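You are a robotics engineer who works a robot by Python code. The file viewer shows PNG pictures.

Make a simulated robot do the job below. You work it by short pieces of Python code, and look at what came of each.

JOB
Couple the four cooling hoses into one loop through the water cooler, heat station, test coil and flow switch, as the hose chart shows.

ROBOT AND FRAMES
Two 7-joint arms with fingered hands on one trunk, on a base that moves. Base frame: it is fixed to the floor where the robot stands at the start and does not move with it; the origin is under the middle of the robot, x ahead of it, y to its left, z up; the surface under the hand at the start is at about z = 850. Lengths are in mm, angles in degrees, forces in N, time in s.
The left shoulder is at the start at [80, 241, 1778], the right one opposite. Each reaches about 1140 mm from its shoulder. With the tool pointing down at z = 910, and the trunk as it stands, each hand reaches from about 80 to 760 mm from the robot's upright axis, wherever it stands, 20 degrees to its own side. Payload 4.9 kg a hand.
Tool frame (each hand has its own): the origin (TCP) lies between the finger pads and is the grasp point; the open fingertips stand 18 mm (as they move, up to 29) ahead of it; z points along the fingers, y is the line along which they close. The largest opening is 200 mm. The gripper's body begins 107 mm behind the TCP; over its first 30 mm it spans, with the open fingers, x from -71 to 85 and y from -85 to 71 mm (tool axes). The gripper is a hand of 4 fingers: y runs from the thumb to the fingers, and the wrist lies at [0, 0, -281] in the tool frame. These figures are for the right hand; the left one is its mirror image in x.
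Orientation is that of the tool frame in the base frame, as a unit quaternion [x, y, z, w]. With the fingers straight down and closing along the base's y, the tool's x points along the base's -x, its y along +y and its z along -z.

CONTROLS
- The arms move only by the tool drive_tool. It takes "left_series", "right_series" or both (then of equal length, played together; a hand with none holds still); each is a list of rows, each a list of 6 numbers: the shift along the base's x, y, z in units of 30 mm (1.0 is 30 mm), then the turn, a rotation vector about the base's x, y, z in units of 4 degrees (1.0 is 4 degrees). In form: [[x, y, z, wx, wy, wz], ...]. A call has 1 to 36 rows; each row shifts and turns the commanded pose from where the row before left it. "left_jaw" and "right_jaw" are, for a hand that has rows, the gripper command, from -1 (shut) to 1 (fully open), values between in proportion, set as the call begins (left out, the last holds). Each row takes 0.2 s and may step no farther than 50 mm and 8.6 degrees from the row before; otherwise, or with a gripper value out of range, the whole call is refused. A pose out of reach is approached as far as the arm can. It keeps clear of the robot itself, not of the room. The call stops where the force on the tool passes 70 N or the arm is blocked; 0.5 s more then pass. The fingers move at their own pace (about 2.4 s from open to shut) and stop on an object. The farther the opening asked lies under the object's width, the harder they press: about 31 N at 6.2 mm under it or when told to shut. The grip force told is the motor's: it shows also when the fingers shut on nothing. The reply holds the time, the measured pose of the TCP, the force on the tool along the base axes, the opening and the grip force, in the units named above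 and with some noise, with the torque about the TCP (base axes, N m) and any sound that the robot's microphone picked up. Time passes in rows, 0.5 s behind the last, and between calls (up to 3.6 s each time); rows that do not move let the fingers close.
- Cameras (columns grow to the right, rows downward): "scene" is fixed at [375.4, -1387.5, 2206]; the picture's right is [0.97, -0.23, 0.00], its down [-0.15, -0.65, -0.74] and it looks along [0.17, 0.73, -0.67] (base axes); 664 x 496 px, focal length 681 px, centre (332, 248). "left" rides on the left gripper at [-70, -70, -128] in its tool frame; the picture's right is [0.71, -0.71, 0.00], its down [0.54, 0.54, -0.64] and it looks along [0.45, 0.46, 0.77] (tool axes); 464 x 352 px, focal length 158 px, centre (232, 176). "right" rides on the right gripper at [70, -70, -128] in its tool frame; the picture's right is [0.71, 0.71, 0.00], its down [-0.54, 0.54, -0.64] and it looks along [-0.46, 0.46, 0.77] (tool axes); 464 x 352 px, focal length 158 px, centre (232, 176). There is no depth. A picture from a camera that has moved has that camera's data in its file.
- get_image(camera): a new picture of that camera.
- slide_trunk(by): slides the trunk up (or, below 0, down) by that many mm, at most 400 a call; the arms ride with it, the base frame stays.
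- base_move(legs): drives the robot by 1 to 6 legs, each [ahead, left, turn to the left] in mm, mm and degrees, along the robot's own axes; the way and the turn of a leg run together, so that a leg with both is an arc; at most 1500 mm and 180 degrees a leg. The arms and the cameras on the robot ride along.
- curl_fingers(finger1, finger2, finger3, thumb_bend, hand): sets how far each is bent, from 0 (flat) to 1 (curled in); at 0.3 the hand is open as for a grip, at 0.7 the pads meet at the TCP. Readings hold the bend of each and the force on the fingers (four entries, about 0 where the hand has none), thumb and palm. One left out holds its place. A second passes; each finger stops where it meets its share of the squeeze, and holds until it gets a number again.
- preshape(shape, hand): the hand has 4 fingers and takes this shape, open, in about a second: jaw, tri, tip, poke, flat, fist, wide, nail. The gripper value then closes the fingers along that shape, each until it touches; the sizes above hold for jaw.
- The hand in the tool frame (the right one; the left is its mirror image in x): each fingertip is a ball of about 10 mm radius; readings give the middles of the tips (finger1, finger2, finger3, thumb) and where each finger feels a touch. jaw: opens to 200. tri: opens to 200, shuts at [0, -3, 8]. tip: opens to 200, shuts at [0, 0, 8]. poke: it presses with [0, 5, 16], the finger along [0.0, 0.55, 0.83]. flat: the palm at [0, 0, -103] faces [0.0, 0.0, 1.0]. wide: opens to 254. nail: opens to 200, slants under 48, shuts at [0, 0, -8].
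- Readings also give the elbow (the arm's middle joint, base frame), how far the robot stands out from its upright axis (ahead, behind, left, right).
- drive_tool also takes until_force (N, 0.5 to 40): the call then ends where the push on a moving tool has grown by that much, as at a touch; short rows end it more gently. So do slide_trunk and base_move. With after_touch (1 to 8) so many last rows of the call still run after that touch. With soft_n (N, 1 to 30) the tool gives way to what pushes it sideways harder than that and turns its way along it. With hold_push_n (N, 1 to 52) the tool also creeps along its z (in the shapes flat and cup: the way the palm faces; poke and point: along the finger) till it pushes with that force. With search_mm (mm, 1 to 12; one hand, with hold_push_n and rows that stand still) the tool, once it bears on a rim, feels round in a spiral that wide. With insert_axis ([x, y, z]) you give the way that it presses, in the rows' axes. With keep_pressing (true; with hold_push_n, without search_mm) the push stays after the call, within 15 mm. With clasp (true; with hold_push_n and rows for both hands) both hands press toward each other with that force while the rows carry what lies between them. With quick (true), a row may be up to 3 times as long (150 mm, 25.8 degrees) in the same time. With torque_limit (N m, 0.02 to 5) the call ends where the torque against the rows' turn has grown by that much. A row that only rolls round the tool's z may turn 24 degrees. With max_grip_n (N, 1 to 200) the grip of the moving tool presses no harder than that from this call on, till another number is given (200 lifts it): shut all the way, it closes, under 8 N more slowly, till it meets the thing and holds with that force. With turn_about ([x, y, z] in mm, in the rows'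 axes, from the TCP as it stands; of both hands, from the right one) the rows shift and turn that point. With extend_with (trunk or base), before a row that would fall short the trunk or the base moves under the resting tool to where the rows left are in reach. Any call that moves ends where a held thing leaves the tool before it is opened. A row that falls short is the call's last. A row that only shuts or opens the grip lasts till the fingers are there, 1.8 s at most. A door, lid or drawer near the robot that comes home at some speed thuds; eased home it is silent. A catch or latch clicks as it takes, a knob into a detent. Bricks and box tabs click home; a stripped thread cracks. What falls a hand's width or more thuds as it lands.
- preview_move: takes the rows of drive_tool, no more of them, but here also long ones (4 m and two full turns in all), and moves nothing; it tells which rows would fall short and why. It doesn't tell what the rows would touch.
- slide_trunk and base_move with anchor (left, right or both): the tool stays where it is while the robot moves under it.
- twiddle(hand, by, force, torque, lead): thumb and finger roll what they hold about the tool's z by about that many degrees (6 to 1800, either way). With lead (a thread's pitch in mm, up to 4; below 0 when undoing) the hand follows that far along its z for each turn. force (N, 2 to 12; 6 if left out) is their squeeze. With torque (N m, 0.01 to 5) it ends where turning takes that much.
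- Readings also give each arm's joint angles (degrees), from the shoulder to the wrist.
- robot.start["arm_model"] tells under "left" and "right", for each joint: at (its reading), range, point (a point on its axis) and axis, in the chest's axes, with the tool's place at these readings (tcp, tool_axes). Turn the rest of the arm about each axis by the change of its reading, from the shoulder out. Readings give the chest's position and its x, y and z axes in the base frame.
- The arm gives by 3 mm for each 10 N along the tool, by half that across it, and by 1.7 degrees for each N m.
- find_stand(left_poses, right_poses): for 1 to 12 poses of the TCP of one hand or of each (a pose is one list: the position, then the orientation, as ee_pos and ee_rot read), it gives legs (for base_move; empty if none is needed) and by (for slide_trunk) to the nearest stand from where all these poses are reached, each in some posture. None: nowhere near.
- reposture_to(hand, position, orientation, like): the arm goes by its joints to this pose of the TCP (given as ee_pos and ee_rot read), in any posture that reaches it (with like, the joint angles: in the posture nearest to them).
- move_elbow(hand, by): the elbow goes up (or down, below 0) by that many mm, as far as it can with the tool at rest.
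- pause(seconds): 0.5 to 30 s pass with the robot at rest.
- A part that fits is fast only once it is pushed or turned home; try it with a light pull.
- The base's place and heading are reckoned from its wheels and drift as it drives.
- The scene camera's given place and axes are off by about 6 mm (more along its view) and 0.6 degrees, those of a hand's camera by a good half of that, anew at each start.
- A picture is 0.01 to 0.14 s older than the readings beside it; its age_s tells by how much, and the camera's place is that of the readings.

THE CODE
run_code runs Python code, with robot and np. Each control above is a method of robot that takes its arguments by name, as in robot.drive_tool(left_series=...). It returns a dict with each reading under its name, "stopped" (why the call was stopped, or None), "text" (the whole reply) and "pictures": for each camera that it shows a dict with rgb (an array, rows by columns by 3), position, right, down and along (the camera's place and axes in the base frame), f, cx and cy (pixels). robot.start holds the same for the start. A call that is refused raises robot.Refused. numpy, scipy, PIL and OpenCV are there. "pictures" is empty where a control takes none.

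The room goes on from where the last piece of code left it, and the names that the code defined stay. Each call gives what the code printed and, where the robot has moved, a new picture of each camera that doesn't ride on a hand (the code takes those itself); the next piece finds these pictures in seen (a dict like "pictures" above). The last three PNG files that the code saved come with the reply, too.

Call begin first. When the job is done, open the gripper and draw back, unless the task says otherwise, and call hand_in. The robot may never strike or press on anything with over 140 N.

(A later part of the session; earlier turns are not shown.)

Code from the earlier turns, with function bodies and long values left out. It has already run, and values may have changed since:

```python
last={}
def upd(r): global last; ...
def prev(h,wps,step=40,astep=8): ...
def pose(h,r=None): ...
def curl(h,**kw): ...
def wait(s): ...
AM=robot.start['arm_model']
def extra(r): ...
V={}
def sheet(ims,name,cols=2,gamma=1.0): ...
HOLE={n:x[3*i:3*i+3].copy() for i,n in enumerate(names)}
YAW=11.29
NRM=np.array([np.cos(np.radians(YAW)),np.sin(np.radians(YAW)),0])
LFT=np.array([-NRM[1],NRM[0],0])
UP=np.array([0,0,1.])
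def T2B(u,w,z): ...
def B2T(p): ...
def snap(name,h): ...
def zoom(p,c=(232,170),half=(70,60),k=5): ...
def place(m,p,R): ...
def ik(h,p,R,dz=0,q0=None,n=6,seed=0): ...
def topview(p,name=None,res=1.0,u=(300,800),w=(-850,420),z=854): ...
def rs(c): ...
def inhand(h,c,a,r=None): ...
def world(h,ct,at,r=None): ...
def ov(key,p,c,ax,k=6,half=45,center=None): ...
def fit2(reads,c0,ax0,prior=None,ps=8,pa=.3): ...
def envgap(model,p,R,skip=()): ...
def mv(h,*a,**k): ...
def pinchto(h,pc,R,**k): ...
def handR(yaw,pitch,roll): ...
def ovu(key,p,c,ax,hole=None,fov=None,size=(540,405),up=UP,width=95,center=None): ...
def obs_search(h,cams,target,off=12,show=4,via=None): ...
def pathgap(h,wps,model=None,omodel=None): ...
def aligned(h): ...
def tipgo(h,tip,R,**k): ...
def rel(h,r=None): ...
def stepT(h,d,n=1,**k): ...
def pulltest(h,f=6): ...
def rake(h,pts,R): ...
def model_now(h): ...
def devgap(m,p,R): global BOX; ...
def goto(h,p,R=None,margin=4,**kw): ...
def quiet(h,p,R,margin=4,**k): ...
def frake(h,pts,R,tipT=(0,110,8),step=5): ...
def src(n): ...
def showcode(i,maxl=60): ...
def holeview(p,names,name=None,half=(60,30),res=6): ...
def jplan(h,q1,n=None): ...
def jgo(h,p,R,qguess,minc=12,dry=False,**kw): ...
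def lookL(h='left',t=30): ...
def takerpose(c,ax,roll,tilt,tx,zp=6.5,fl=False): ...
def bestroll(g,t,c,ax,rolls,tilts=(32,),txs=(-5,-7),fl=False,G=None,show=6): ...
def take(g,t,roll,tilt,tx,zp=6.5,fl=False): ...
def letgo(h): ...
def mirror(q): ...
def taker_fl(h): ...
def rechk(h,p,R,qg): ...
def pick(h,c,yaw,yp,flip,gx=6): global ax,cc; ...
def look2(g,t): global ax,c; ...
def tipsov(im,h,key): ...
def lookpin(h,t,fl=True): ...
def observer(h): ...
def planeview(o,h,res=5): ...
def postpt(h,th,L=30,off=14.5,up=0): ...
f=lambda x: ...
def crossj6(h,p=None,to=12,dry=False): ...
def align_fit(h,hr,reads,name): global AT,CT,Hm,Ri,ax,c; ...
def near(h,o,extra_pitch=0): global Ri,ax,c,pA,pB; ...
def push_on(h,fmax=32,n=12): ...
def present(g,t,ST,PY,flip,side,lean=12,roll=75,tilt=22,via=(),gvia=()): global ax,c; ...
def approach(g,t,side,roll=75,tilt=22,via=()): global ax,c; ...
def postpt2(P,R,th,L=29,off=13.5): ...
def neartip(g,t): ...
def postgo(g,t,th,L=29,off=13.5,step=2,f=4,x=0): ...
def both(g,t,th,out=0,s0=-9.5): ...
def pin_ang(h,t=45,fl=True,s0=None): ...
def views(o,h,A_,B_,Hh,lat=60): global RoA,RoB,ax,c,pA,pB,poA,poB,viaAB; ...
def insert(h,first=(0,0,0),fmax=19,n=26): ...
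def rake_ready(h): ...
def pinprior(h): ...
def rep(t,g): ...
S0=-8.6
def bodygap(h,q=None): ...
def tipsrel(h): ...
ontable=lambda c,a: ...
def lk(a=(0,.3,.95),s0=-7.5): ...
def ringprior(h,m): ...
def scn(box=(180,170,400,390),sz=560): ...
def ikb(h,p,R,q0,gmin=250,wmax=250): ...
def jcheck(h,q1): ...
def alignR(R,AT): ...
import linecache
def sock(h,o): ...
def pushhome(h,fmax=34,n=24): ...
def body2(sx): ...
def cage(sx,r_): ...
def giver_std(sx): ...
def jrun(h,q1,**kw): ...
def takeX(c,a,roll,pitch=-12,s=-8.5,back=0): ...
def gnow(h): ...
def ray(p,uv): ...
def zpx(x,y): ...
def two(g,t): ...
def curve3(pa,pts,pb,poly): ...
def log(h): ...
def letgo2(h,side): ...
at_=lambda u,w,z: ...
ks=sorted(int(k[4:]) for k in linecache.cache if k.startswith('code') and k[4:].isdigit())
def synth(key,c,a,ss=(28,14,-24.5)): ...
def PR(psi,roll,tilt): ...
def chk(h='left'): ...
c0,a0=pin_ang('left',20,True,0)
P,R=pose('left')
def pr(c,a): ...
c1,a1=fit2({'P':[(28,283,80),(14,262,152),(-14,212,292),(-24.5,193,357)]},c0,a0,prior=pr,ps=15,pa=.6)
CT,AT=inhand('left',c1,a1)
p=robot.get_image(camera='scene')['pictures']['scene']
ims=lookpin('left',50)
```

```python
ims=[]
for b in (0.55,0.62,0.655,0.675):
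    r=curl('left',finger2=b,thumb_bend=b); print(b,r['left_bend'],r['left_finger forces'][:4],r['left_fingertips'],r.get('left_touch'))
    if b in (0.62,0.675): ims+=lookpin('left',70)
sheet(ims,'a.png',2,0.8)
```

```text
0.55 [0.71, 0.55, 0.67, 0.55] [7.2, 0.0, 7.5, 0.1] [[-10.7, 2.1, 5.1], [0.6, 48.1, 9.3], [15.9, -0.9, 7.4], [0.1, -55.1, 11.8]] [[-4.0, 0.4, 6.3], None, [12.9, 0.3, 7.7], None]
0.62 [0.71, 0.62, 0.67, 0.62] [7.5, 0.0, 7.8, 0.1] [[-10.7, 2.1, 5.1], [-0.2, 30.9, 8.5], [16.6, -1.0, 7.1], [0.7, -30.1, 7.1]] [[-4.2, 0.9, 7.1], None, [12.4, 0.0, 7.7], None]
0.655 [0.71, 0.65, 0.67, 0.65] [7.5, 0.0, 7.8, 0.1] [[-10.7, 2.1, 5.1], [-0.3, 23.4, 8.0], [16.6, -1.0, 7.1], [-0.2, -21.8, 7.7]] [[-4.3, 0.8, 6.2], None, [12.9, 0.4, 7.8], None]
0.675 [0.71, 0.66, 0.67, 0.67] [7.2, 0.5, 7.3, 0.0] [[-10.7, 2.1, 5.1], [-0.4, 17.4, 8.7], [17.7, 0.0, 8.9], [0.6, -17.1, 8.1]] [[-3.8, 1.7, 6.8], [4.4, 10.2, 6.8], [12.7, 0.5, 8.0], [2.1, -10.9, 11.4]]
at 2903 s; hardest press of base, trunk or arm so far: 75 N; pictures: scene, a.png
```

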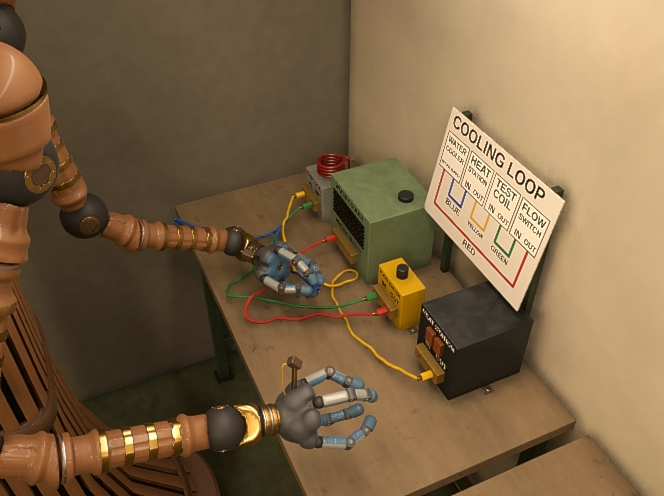

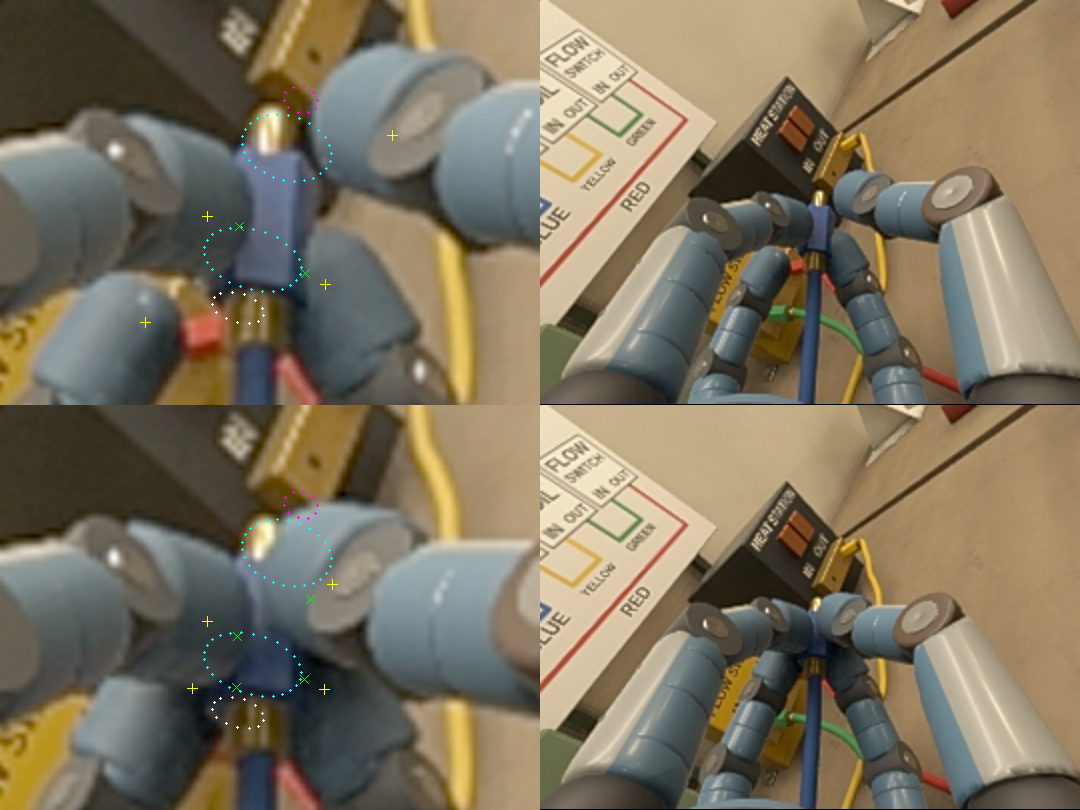

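```python
ims=[]
for b2_,bt_ in ((0.687,0.68),(0.697,0.688)):
    r=curl('left',finger2=b2_,thumb_bend=bt_); print(r['left_bend'],r['left_finger forces'][:4],r['left_fingertips'],r.get('left_touch'))
r=wait(.7); print(r['left_bend'],r['left_finger forces'][:4],r['left_fingertips'],r.get('left_touch'))
c0,a0=world('left',np.array([1,0,10.]),np.array([0,0,1.]))
b=snap('b','left'); sheet([tipsov(ov('P',b,c0,a0),'left','P'),zoom(b,(232,150),(135,101),2)],'a.png',2,0.8)
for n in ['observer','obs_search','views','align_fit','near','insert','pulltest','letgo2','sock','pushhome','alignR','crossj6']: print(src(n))
```

```text
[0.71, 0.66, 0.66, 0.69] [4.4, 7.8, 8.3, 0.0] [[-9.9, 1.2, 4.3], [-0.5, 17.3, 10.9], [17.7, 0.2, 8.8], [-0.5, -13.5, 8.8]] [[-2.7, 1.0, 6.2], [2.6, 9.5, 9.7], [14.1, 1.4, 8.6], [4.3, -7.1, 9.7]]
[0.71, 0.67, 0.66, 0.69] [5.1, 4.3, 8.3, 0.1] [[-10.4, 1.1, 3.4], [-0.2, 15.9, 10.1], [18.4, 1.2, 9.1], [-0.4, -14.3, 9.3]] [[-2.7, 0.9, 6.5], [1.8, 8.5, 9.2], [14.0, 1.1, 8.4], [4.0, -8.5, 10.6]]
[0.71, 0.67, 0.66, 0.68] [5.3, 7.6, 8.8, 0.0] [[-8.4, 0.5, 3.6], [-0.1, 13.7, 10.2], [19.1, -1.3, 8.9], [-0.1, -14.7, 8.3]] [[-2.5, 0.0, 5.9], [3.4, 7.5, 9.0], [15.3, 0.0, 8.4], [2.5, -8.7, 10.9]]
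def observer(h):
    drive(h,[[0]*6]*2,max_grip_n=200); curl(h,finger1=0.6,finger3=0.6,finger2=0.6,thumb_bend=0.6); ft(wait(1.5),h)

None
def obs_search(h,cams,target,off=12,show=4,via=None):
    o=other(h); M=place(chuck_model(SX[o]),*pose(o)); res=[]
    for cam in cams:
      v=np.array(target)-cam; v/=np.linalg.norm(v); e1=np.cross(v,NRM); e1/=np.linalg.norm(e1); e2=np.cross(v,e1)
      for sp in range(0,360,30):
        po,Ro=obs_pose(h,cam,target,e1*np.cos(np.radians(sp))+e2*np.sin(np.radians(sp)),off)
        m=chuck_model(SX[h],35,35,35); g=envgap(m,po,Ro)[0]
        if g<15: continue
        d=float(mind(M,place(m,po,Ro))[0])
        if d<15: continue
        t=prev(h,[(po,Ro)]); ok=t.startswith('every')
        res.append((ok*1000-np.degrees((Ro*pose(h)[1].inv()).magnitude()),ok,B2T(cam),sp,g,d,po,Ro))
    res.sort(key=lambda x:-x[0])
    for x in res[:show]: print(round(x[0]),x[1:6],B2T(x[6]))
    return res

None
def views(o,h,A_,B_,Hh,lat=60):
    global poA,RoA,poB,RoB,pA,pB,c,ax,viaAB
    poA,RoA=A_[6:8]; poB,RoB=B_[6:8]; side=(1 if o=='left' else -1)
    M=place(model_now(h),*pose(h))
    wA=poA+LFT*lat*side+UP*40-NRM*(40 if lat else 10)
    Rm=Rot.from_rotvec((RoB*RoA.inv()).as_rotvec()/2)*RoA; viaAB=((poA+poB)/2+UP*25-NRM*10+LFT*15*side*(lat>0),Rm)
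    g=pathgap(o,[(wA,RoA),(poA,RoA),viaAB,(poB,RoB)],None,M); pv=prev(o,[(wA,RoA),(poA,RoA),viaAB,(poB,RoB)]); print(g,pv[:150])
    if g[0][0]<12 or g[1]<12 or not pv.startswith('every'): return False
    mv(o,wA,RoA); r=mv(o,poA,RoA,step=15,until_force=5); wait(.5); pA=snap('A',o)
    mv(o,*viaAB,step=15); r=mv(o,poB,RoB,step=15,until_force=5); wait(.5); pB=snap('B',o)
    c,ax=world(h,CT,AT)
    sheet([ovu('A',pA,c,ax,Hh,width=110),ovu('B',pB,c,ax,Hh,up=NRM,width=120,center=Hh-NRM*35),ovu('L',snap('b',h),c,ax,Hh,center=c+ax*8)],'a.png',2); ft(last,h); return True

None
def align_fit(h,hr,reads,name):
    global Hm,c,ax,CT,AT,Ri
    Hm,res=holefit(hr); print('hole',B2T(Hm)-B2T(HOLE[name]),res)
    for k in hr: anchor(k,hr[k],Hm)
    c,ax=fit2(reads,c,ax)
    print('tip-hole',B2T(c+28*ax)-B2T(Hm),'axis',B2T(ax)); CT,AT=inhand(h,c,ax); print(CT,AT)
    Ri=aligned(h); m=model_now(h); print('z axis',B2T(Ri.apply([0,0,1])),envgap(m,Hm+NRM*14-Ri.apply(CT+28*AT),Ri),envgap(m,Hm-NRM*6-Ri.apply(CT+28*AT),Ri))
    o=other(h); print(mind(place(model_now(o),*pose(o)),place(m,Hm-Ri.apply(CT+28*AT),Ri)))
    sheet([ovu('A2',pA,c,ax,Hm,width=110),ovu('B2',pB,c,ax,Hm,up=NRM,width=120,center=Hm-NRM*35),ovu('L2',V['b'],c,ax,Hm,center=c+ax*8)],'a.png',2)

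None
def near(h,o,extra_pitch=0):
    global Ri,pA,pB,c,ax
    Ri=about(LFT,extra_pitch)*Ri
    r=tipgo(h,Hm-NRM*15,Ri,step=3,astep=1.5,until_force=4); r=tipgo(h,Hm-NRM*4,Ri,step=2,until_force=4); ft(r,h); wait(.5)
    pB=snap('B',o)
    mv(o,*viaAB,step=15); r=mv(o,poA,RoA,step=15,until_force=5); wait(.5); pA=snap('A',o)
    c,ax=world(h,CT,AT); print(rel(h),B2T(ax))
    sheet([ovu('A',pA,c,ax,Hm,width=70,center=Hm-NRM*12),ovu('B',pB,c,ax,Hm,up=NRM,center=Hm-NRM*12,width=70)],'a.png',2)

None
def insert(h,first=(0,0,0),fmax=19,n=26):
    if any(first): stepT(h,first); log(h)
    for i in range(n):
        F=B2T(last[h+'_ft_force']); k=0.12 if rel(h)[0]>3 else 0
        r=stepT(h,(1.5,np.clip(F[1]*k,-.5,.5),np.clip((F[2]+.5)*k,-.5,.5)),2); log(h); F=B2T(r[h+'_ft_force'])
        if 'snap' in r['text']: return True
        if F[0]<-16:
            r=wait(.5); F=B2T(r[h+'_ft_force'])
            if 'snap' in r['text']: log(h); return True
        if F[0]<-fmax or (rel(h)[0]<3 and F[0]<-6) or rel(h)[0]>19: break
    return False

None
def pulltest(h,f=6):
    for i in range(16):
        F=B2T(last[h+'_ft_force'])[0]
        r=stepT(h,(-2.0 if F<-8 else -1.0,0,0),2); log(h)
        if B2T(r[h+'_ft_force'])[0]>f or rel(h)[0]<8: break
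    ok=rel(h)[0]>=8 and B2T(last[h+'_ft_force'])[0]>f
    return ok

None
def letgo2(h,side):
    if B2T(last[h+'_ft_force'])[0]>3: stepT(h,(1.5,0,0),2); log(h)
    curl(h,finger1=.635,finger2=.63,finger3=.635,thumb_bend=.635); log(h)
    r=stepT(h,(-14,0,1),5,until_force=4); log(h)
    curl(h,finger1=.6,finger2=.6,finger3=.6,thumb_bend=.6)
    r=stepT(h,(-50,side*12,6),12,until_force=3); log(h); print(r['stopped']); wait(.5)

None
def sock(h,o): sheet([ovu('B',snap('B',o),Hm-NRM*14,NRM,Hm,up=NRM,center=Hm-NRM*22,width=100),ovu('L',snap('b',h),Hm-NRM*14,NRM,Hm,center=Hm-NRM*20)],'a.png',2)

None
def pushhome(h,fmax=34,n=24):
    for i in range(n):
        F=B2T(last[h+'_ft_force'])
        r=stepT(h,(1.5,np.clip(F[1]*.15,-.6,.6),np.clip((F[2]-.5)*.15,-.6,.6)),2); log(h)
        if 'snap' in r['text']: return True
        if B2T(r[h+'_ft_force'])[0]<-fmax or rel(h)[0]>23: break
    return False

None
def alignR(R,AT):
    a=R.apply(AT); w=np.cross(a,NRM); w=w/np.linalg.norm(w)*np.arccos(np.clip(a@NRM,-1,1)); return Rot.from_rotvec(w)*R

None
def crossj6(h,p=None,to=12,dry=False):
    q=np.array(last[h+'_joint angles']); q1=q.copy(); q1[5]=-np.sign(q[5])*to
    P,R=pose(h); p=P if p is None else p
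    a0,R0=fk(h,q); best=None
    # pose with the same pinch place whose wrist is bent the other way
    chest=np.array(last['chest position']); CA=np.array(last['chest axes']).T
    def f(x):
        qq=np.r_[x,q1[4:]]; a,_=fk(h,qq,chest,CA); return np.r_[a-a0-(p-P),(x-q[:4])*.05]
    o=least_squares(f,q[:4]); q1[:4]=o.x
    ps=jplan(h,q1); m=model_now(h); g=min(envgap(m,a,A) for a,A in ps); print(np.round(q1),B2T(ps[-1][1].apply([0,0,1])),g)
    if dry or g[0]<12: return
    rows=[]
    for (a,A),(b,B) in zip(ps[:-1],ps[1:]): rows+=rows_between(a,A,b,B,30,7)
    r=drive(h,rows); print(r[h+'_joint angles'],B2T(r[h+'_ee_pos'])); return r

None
at 2909 s; hardest press of base, trunk or arm so far: 75 N; pictures: scene, a.png
```

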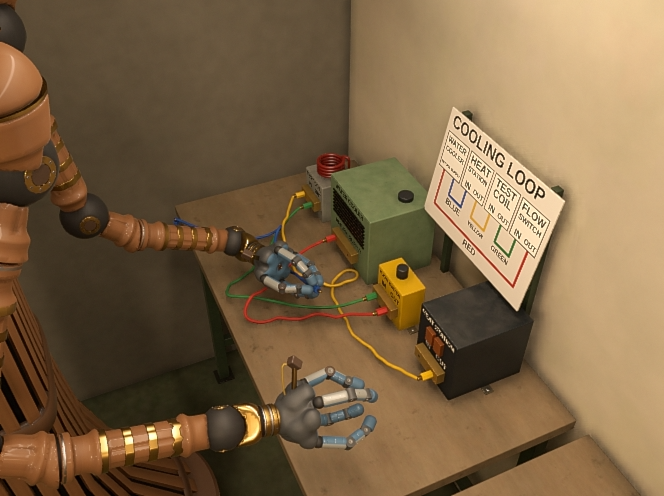

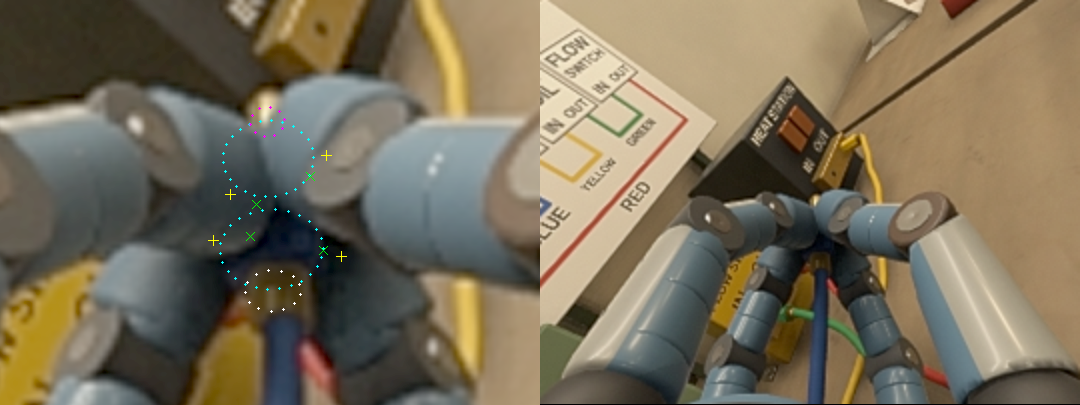

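```python
def fs(h='left'):
    r=last; F=r[h+'_finger forces']; print(r[h+'_bend'],[F[0],F[1],F[2],F[4]],[r[h+'_fingertips'][i][j] for i,j in ((0,0),(2,0),(1,1),(3,1))],r.get(h+'_touch'))
fs()
curl('left',finger2=0.672,thumb_bend=0.672); fs()
curl('left',finger1=0.76,finger3=0.76); fs()
for b in (0.735,0.725,0.716):
    curl('left',finger1=b); fs()
    curl('left',finger3=0.76); fs()
    if min(last['left_finger forces'][0],last['left_finger forces'][2])<3: break
b=snap('b','left'); sheet([tipsov(ov('P',b,c0,a0),'left','P'),zoom(b,(232,150),(135,101),2)],'a.png',2,0.8)
```

```text
[0.71, 0.67, 0.66, 0.68] [5.3, 7.6, 8.8, 5.0] [-8.4, 19.1, 13.7, -14.7] [[-2.5, 0.0, 5.9], [3.4, 7.5, 9.0], [15.3, 0.0, 8.4], [2.5, -8.7, 10.9]]
[0.71, 0.66, 0.66, 0.67] [6.9, 0.1, 7.1, 0.0] [-9.2, 18.8, 17.8, -20.2] [[-2.3, -0.5, 4.7], None, [13.8, -0.4, 7.9], None]
[0.71, 0.67, 0.66, 0.67] [9.5, 0.0, 9.6, 0.0] [-9.3, 19.2, 17.7, -18.3] [[-2.5, -0.2, 6.9], None, [14.2, 0.4, 8.2], None]
[0.7, 0.67, 0.66, 0.67] [10.2, 1.0, 10.8, 0.3] [-9.3, 18.7, 15.8, -18.9] [[-1.6, -2.1, 8.4], [4.5, 7.7, 7.2], [13.8, -1.7, 9.2], None]
[0.71, 0.67, 0.65, 0.67] [9.8, 0.1, 10.3, 0.0] [-8.9, 19.6, 17.3, -18.4] [[-1.9, -2.3, 8.3], None, [15.0, 0.1, 9.2], None]
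[0.7, 0.68, 0.66, 0.67] [8.9, 0.4, 9.6, 1.1] [-10.7, 17.6, 15.5, -18.6] [[-3.6, -3.2, 7.9], [3.0, 7.5, 5.5], [13.4, -1.3, 8.8], [3.1, -11.6, 11.4]]
[0.71, 0.66, 0.65, 0.67] [12.4, 0.0, 10.6, 0.0] [-8.1, 20.7, 18.6, -18.1] [[-2.0, 4.1, 7.3], None, [15.8, -0.3, 9.2], None]
[0.68, 0.67, 0.68, 0.67] [8.9, 0.7, 8.7, 2.6] [-12.9, 14.6, 17.4, -18.5] [[-5.9, -7.6, 9.5], [-1.2, 9.0, 5.9], [10.2, -0.2, 8.0], [-0.3, -12.4, 10.9]]
[0.67, 0.67, 0.69, 0.67] [9.6, 0.3, 9.6, 2.1] [-14.3, 14.2, 17.3, -18.5] [[-7.0, -7.5, 10.1], [-2.4, 8.8, 6.8], [9.1, -0.1, 7.7], [-1.3, -12.2, 9.8]]
at 2921 s; hardest press of base, trunk or arm so far: 75 N; pictures: scene, a.png
```

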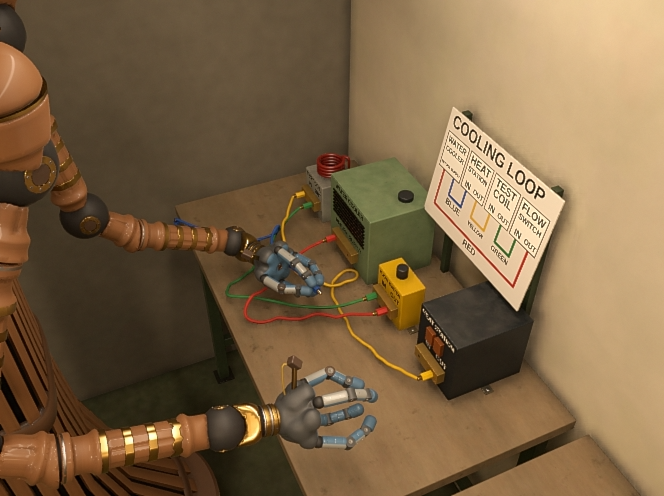

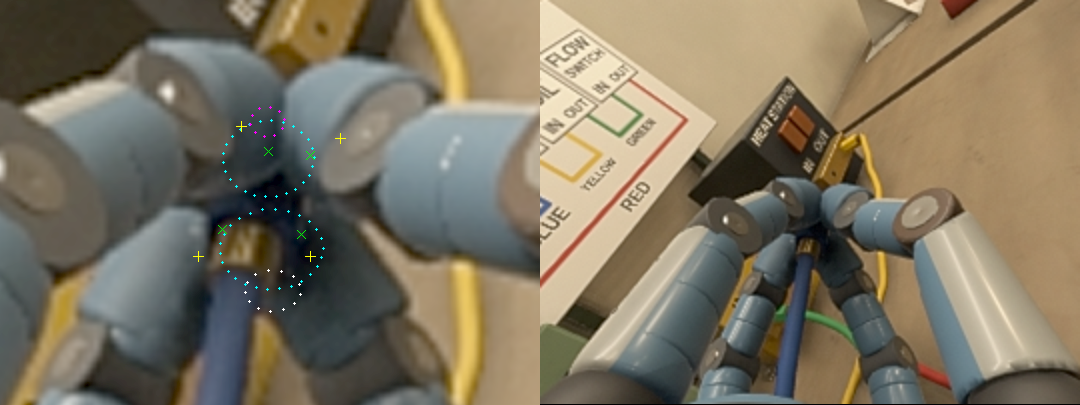

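```python
print(last['left_fingertips'])
curl('left',finger2=0.69,thumb_bend=0.684); fs(); print(last['left_fingertips'])
b=snap('b','left'); sheet([tipsov(ov('P',b,c0,a0),'left','P'),zoom(b,(232,150),(135,101),2)],'a.png',2,0.6)
```

```text
[[-14.3, -8.1, 9.4], [-0.5, 17.3, 8.2], [14.2, 2.3, 7.9], [-0.7, -18.5, 9.0]]
[0.67, 0.66, 0.69, 0.68] [11.3, 8.0, 10.9, 12.6] [-14.3, 14.2, 15.8, -14.6] [[-7.6, -5.2, 10.0], [-0.1, 9.1, 10.5], [8.2, 1.9, 7.3], [0.5, -7.5, 10.3]]
[[-14.3, -6.6, 9.5], [1.0, 15.8, 11.9], [14.2, 4.2, 6.5], [-0.3, -14.6, 8.6]]
at 2922 s; hardest press of base, trunk or arm so far: 75 N; pictures: scene, a.png
```

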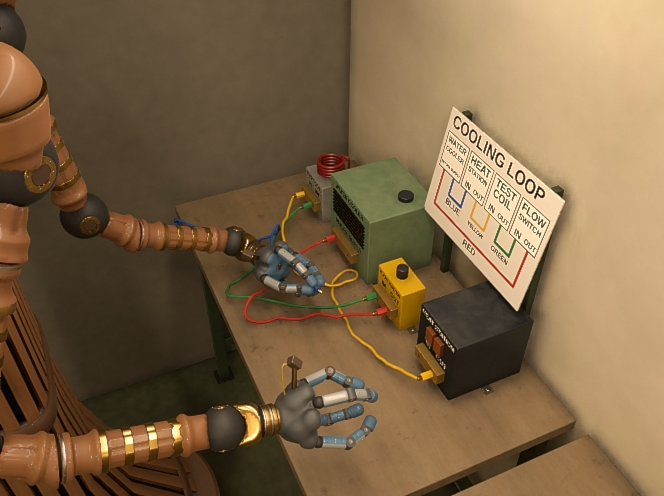

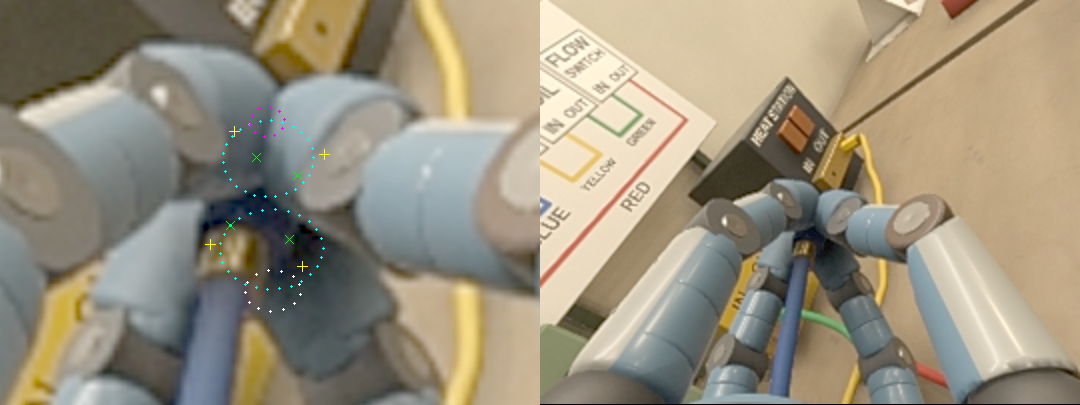

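```python
P,R=pose('left'); tg=P+R.apply([0,0,25]); print(B2T(tg))
A=obs_search('right',[tg+T2B(-140,-140,110),tg+T2B(-100,-190,120),tg+T2B(-30,-200,130)],tg)
```

```text
[ 563.11 -315.5  1002.14]
950 (True, array([ 423.11, -455.5 , 1112.14]), 30, 84.1, 45.6) [ 485.62 -385.89  980.11]
945 (True, array([ 423.11, -455.5 , 1112.14]), 0, 79.9, 59.0) [ 513.22 -408.77  986.12]
940 (True, array([ 423.11, -455.5 , 1112.14]), 60, 82.7, 36.7) [ 465.42 -357.52  990.51]
935 (True, array([ 463.11, -505.5 , 1122.14]), 30, 89.7, 74.1) [ 490.3  -413.29  991.98]
at 2927 s; hardest press of base, trunk or arm so far: 75 N; pictures: scene
```

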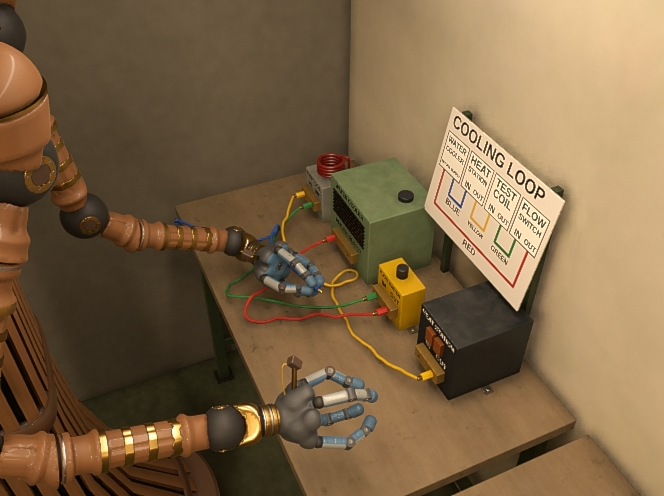

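```python
po,Ro=A[3][6:8]; M=place(model_now('left'),*pose('left')); print(pathgap('right',[(po-LFT*60+UP*30,Ro),(po,Ro)],None,M))
r=mv('right',po-LFT*60+UP*30,Ro); r=mv('right',po,Ro,step=15,until_force=5); wait(.5); print(r['right_joint angles'],bodygap('right')[0]); fs()
c0,a0=world('left',np.array([0,0,16.]),np.array([0,-.2,1.])/1.02)
pA=snap('A','right'); b=snap('b','left')
sheet([ovu('A',pA,c0,a0,width=90,center=c0),ovu('L',b,c0,a0,center=c0,width=90)],'a.png',2)
```

```text
((89.7, 6, 11), 74.7)
  goto err [-0.02 -6.4   2.32] 0.3 ['right hand out of reach, approached as far as the arm can: row 5 (row 5: joint 1, 7 at its end (1 is at the shoulder); short by 8.0 mm and 1.0 degrees)', "right joints allow a turn about the tool's z of: [0.0, -360.0]", 'hardest press of base, trunk or arm so far: 75 N', 'stops so far: 5, the hardest at 89 N']
[-106.3, -55.3, 41.0, 86.2, 14.9, 26.3, 172.7] 565
[0.67, 0.67, 0.68, 0.68] [9.3, 9.9, 11.3, 11.7] [-13.7, 15.1, 14.9, -14.6] [[-7.1, -7.3, 10.6], [5.2, 7.8, 10.0], [8.8, 1.8, 7.4], [0.2, -9.8, 10.0]]
at 2937 s; hardest press of base, trunk or arm so far: 75 N; pictures: scene, a.png
```

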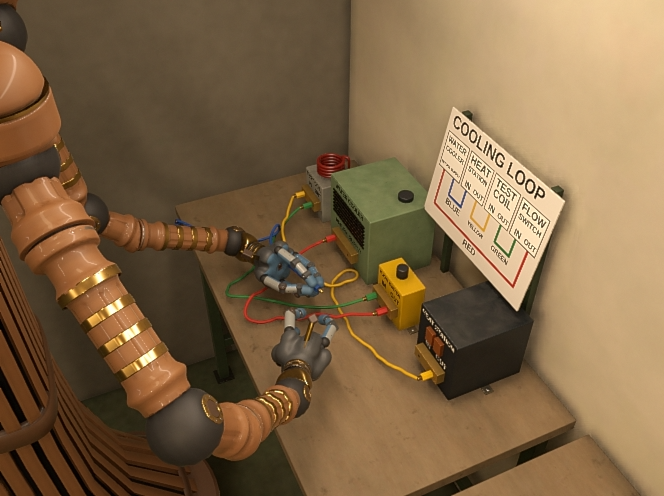

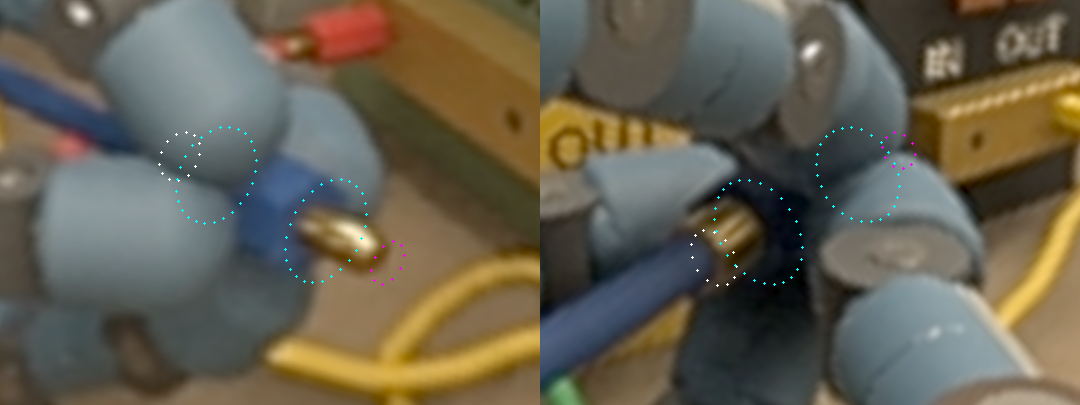

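```python
c,ax=fit2({'A':[(28,372,250),(14,307,223)],'L':[(-24.5,172,245),(-14,203,222)]},c0,a0,prior=ringprior('left',[0.5,0,9]),ps=10,pa=.3)
CT,AT=inhand('left',c,ax); print(CT,AT); tipsrel('left')
sheet([ovu('A2',pA,c,ax,width=90,center=c0),ovu('L2',V['b'],c,ax,center=c0,width=90)],'a.png',2)
Hh=HOLE['coolSUP']; print(B2T(Hh))
for roll in (-135,-45):
    Ri=alignR(handR(YAW,-10,roll),AT); pi_=Hh-NRM*30-Ri.apply(CT+28*AT); m=model_now('left')
    print(roll,B2T(Ri.apply([0,0,1])),envgap(m,pi_,Ri),envgap(m,pi_+NRM*44,Ri))
    o=ik('left',pi_,Ri,q0=np.array(last['left_joint angles']))[0]; print(o[:4],bodygap('left',o[2])[0])
```

```text
fit [ 605.56 -185.81 1003.16] [ 0.58 -0.8  -0.16] res [ 0.9  0.7 -1.2 -0.5 -0.9 -0.2  2.1  0.  -0.3  0.6  0.1 -0.6 -0.7 -2.2  1. ]
[-1.68  0.95  9.19] [ 0.19 -0.01  0.98]
  s -0.2 r 14.8;  s 2.6 r 15.3;  s 2.1 r 16.8;  s -0.2 r 15.6;
[ 730.3  -130.35  909.4 ]
-135 [0.98 0.14 0.13] (-25.1, 13, 11) (-25.1, 13, 11)
(15.1, 9.0, array([-31.,  25.,  63.,  11., -23.,  66., 125.]), array([ 203., -101., 1258.])) 316
-45 [ 0.98 -0.13  0.14] (-29.6, 13, 11) (-29.6, 13, 11)
(10.5, 9.0, array([-19.,  23.,  56.,  11., -45.,  67.,  47.]), array([ 204.,  -60., 1253.])) 341
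at 2937 s; hardest press of base, trunk or arm so far: 75 N; pictures: a.png
```

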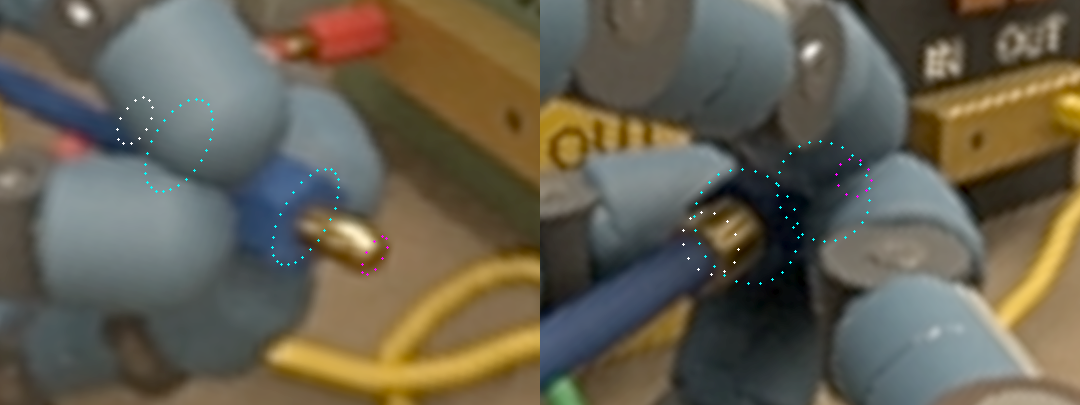

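```python
print(last['trunk travel left (down, up)'],last['stands out'],B2T(last['chest position']))
n=0
for i in reversed(ks):
    for l in linecache.getlines('code%d'%i):
        if ('slide_trunk' in l or 'base_move' in l) and i<365: print(i,l.strip()[:200]); n+=1
    if n>16: break
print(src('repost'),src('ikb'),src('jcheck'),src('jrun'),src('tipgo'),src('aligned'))
```

```text
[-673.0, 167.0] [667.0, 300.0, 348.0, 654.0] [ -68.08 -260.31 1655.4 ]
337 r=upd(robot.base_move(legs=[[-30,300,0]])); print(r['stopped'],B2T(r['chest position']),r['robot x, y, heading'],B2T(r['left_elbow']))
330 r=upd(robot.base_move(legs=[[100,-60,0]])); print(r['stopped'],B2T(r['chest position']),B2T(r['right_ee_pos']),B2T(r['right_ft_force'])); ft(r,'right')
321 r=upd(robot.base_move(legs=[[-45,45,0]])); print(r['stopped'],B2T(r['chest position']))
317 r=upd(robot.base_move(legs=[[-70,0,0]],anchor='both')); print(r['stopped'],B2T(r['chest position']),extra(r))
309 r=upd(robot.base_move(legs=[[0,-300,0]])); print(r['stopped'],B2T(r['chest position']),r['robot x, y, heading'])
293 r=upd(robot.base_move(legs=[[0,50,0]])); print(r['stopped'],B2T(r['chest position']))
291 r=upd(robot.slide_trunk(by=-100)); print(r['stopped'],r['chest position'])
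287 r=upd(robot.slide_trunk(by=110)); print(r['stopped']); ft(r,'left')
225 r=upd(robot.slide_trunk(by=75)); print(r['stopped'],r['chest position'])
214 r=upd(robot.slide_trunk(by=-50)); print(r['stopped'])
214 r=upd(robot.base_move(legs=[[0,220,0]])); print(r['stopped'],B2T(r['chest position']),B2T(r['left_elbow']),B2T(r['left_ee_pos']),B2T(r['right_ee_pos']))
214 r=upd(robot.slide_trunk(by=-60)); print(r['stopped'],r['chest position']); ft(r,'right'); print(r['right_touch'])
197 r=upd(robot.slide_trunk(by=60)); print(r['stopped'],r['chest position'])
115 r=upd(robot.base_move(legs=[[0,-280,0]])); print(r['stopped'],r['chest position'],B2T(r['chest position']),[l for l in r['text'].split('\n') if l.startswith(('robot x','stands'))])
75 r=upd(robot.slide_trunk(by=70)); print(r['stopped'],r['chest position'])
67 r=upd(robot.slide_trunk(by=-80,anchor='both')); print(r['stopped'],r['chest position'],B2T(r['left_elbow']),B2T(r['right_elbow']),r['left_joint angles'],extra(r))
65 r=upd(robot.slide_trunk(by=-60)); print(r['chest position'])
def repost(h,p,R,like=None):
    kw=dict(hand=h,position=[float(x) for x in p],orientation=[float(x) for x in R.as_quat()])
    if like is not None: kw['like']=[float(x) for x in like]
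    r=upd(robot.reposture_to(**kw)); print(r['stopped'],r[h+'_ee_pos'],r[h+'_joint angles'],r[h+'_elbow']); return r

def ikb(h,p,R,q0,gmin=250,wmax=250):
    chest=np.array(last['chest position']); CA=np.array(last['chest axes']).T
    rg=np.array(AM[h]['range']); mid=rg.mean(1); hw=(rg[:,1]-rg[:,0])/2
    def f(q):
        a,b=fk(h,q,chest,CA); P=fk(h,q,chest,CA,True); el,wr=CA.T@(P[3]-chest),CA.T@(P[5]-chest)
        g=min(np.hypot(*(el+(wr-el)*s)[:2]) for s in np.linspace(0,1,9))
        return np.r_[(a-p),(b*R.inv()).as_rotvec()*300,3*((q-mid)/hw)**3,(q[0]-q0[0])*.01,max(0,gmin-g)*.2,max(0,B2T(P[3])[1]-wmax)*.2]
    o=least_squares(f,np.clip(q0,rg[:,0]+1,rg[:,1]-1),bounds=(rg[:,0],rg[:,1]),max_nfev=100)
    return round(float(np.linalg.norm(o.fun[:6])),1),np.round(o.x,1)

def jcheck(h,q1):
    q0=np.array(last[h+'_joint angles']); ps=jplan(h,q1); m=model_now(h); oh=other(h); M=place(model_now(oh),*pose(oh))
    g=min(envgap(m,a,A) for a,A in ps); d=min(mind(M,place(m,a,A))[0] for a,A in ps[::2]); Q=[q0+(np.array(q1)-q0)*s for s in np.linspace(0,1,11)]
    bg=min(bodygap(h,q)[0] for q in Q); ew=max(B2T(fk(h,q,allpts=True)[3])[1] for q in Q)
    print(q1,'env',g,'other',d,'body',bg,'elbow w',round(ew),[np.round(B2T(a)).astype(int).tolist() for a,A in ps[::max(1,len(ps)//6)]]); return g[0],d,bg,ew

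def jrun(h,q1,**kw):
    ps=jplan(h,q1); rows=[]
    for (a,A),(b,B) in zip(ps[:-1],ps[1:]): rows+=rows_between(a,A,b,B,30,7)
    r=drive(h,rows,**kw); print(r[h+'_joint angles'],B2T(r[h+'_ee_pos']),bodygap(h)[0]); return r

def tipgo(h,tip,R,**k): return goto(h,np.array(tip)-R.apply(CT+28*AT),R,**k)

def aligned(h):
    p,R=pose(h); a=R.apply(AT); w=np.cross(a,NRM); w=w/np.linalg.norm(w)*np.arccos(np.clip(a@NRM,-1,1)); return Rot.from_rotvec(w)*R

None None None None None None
at 2937 s; hardest press of base, trunk or arm so far: 75 N; pictures: none, as the robot has not moved
```

```python
r=mv('right',T2B(500,-520,1060),handR(YAW+5,-20,110)); print(r['right_joint angles'],bodygap('right')[0])
R1=handR(YAW-30,-8,-110); R2=handR(YAW,-10,-135)
wps=[(T2B(560,-230,1020),R1),(T2B(580,-140,1030),R2)]
print(prev('left',wps))
for p_,R_ in wps:
    r=mv('left',p_,R_,step=10); print(r['left_joint angles'],bodygap('left')[0],B2T(r['left_elbow'])); fs()
r=upd(robot.slide_trunk(by=-50)); print(r['stopped'],B2T(r['chest position']),B2T(r['left_ee_pos']),B2T(r['right_ee_pos']))
sheet([snap('b','left'),snap('A','right')],'a.png',2)
```

```text
[-29.7, -30.8, 19.7, 111.9, -11.1, -13.4, 132.4] 332
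left hand would fall short: row 4 (row 4: the arm would meet the robot's body; short by 20.0 mm and 9.0 degrees; another posture of the arm reaches the last pose; with extend_with the robot looks for a place from which the rows are in reach)
left fingertips at the last pose, as now bent (base frame): [[607.0, -16.0, 1043.0], [602.0, -14.0, 1013.0], [603.0, -31.0, 1016.0], [607.0, -32.0, 1039.0]]
[-44.0, -16.4, 21.2, 88.9, -31.2, 10.5, 145.5] 298 [ -38.71   56.88 1214.5 ]
[0.67, 0.66, 0.68, 0.68] [10.0, 7.7, 10.1, 11.0] [-13.7, 15.4, 16.7, -13.4] [[-6.6, -7.2, 9.8], [3.8, 8.5, 10.4], [8.7, 0.7, 8.2], [-1.3, -8.1, 9.0]]
[15.4, -17.9, -24.2, 92.6, 65.2, 11.4, 64.5] 189 [ -81.07  -59.27 1217.  ]
[0.67, 0.66, 0.68, 0.68] [10.5, 7.8, 10.2, 11.0] [-13.7, 15.4, 16.7, -13.4] [[-7.2, -6.5, 9.9], [4.2, 9.9, 10.1], [7.7, 2.0, 8.5], [-1.0, -8.0, 9.7]]
None [ -71.28 -258.96 1604.5 ] [ 578.71 -140.41  980.5 ] [ 498.59 -520.79 1011.3 ]
at 2950 s; hardest press of base, trunk or arm so far: 75 N; pictures: scene, a.png
```

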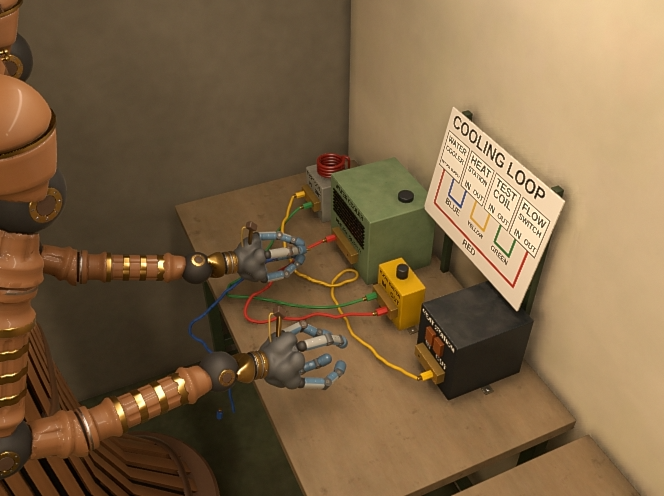

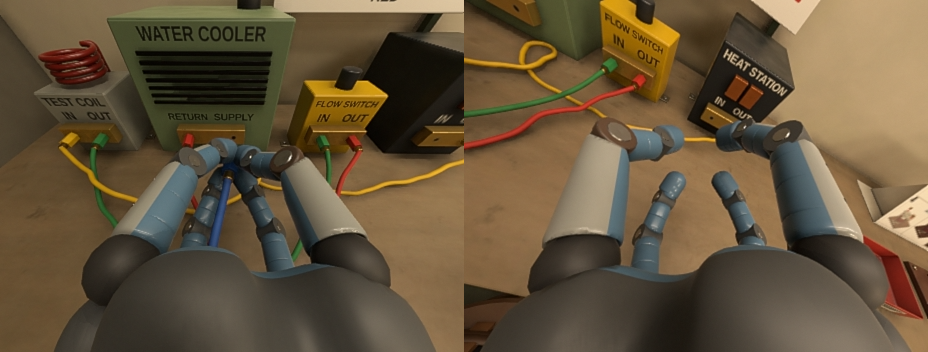

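```python
wait(1); fs(); print(B2T(last['left_ft_force']),bodygap('left')[0],extra(last))
p=robot.get_image(camera='scene')['pictures']['scene']
sheet([zoom(p,(240,330),(130,130),4)],'a.png',1,0.6)
```

```text
[0.67, 0.66, 0.68, 0.68] [10.6, 8.0, 9.6, 10.5] [-13.5, 15.4, 17.2, -13.4] [[-7.2, -7.1, 10.0], [4.0, 10.2, 10.3], [7.8, 2.2, 8.1], [-1.3, -7.5, 9.0]]
[-0.73  0.45 -1.3 ] 189 ['hardest press of base, trunk or arm so far: 75 N', 'stops so far: 5, the hardest at 89 N']
at 2955 s; hardest press of base, trunk or arm so far: 75 N; pictures: scene, a.png
```

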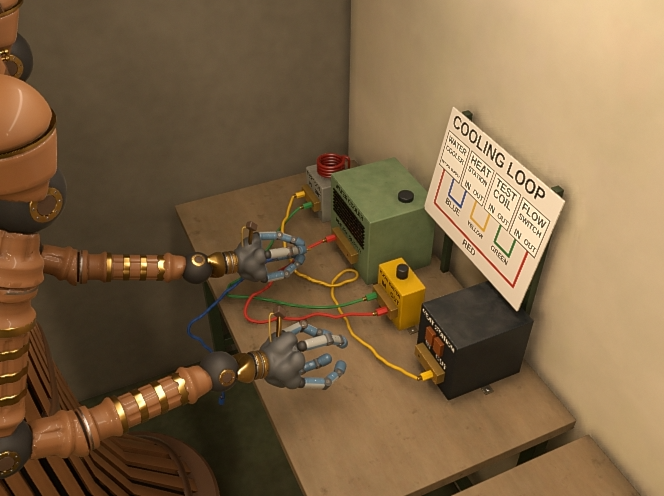

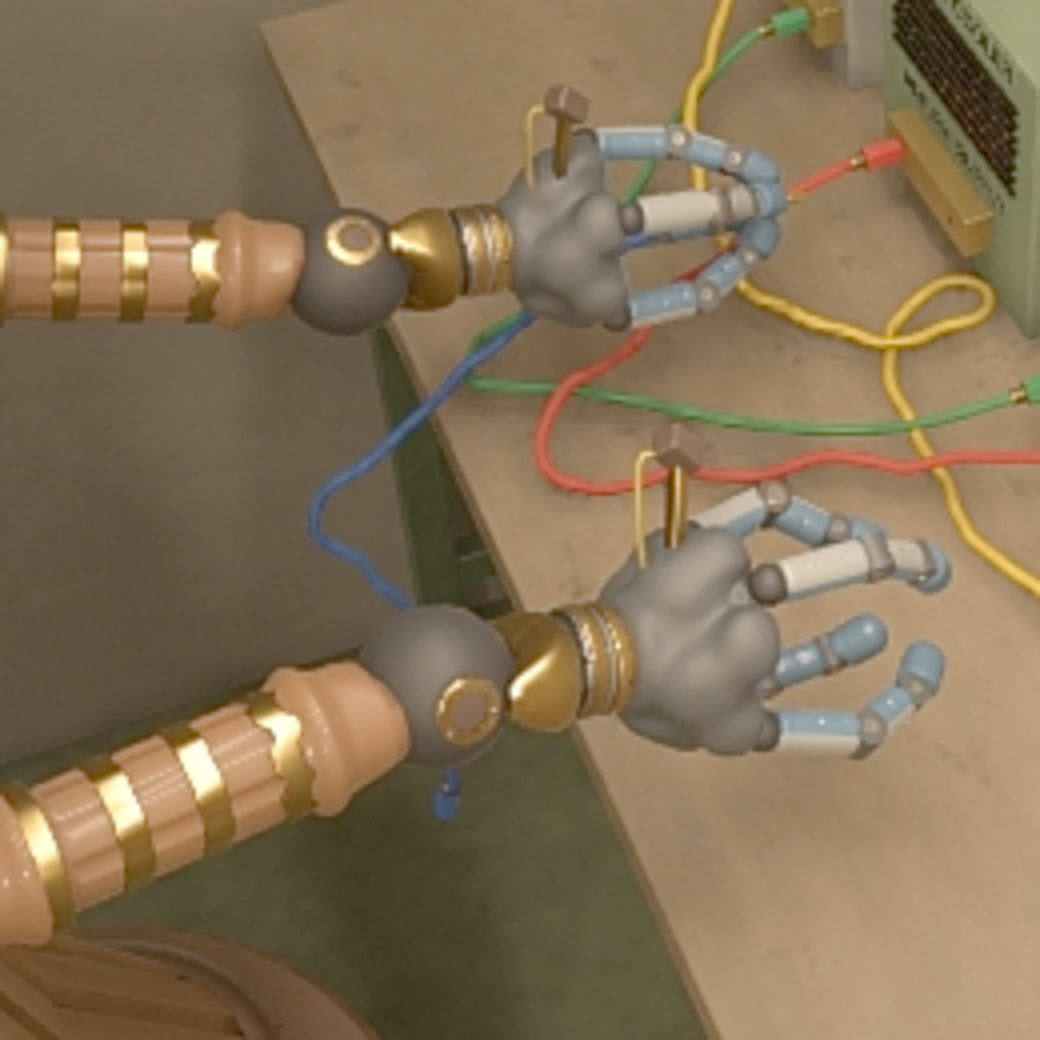

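```python
r=upd(robot.move_elbow(hand='left',by=25)); print(r['stopped'],r['left_joint angles'],bodygap('left')[0],B2T(r['left_elbow']))
R2=handR(YAW,-10,-135); pp=Hh-NRM*75+UP*18
print(prev('left',[(pp,R2)]),envgap(model_now('left'),pp,R2))
r=mv('left',pp,R2,step=8,until_force=4); print(r['stopped'],r['left_joint angles'],bodygap('left')[0]); fs()
c,ax=world('left',CT,AT); tg=c+ax*15
A=obs_search('right',[tg-NRM*60-LFT*200+UP*110,tg-NRM*70-LFT*190+UP*140,tg-NRM*90-LFT*230+UP*130],tg)
B=obs_search('right',[tg-NRM*70-LFT*50+UP*265,tg-NRM*100-LFT*80+UP*290],tg)
```

```text
None [-93.1, -26.8, 40.6, 92.7, 106.6, 50.5, 59.3] 356 [  51.35  151.99 1191.4 ]
every row is in reach
left fingertips at the last pose, as now bent (base frame): [[682.0, 8.0, 941.0], [677.0, 11.0, 909.0], [676.0, -7.0, 914.0], [680.0, -7.0, 935.0]] (33.3, 6, 11)
None [-89.5, -10.9, 58.9, 74.6, 82.7, 29.7, 70.4] 319
[0.67, 0.65, 0.74, 0.68] [11.3, 7.6, 2.4, 0.0] [-14.0, 2.8, 20.2, -16.6] [[-10.5, -6.6, 11.3], [-8.1, 13.0, 10.1], [-1.5, 0.6, 3.2], None]
942 (True, array([ 608.98, -321.06, 1063.5 ]), 30, 27.7, 26.5) [ 616.77 -236.58  925.71]
940 (True, array([ 588.98, -361.06, 1053.5 ]), 30, 21.5, 51.5) [ 602.76 -260.99  927.08]
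937 (True, array([ 588.98, -361.06, 1053.5 ]), 0, 23.4, 68.3) [ 635.99 -275.48  924.46]
936 (True, array([ 608.98, -321.06, 1063.5 ]), 0, 28.3, 45.6) [ 650.43 -250.19  924.06]
957 (True, array([ 578.98, -211.06, 1213.5 ]), 60, 133.4, 18.6) [ 567.26 -203.02 1052.31]
952 (True, array([ 578.98, -211.06, 1213.5 ]), 30, 108.2, 41.8) [ 591.65 -229.95 1053.29]
947 (True, array([ 608.98, -181.06, 1188.5 ]), 30, 83.4, 29.9) [ 611.62 -213.02 1029.89]
933 (True, array([ 578.98, -211.06, 1213.5 ]), 0, 85.5, 66.0) [ 624.97 -241.96 1061.46]
at 2970 s; hardest press of base, trunk or arm so far: 75 N; pictures: scene
```

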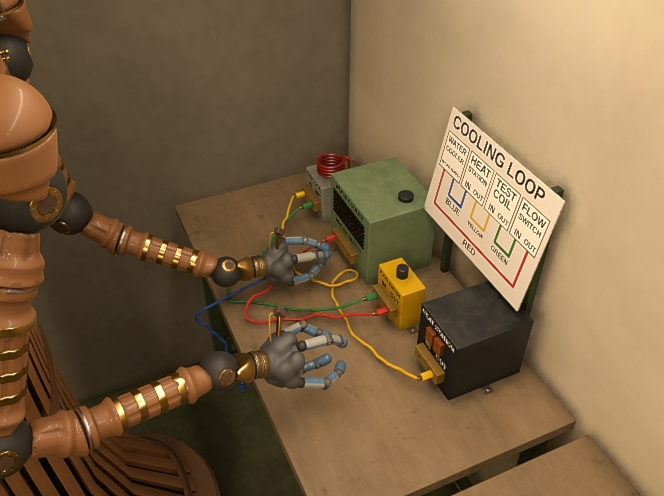

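```python
b=snap('b','left'); pA=snap('A','right'); print(last['left_fingertips'],last['left_finger forces'],last['left_touch'],B2T(last['left_ft_force']),B2T(last['left_ee_pos']))
P,R=pose('left')
sheet([ovu('L',b,P+R.apply([0,0,9]),R.apply([0,0,1]),center=P,width=130),ovu('A',pA,P+R.apply([0,0,9]),R.apply([0,0,1]),center=P,width=200),zoom(b,(232,176),(232,176),1),zoom(pA,(232,176),(232,176),1)],'a.png',2)
```

```text
[[-14.0, -11.5, 10.4], [-7.4, 20.2, 11.5], [2.8, 0.1, 1.2], [1.3, -16.6, 8.8]] [11.3, 7.6, 2.4, 0.1, 0.0, 0.0] [[-10.5, -6.6, 11.3], [-8.1, 13.0, 10.1], [-1.5, 0.6, 3.2], None] [-0.26  0.25 -0.4 ] [ 655.7 -130.7  929.1]
at 2973 s; hardest press of base, trunk or arm so far: 75 N; pictures: a.png
```

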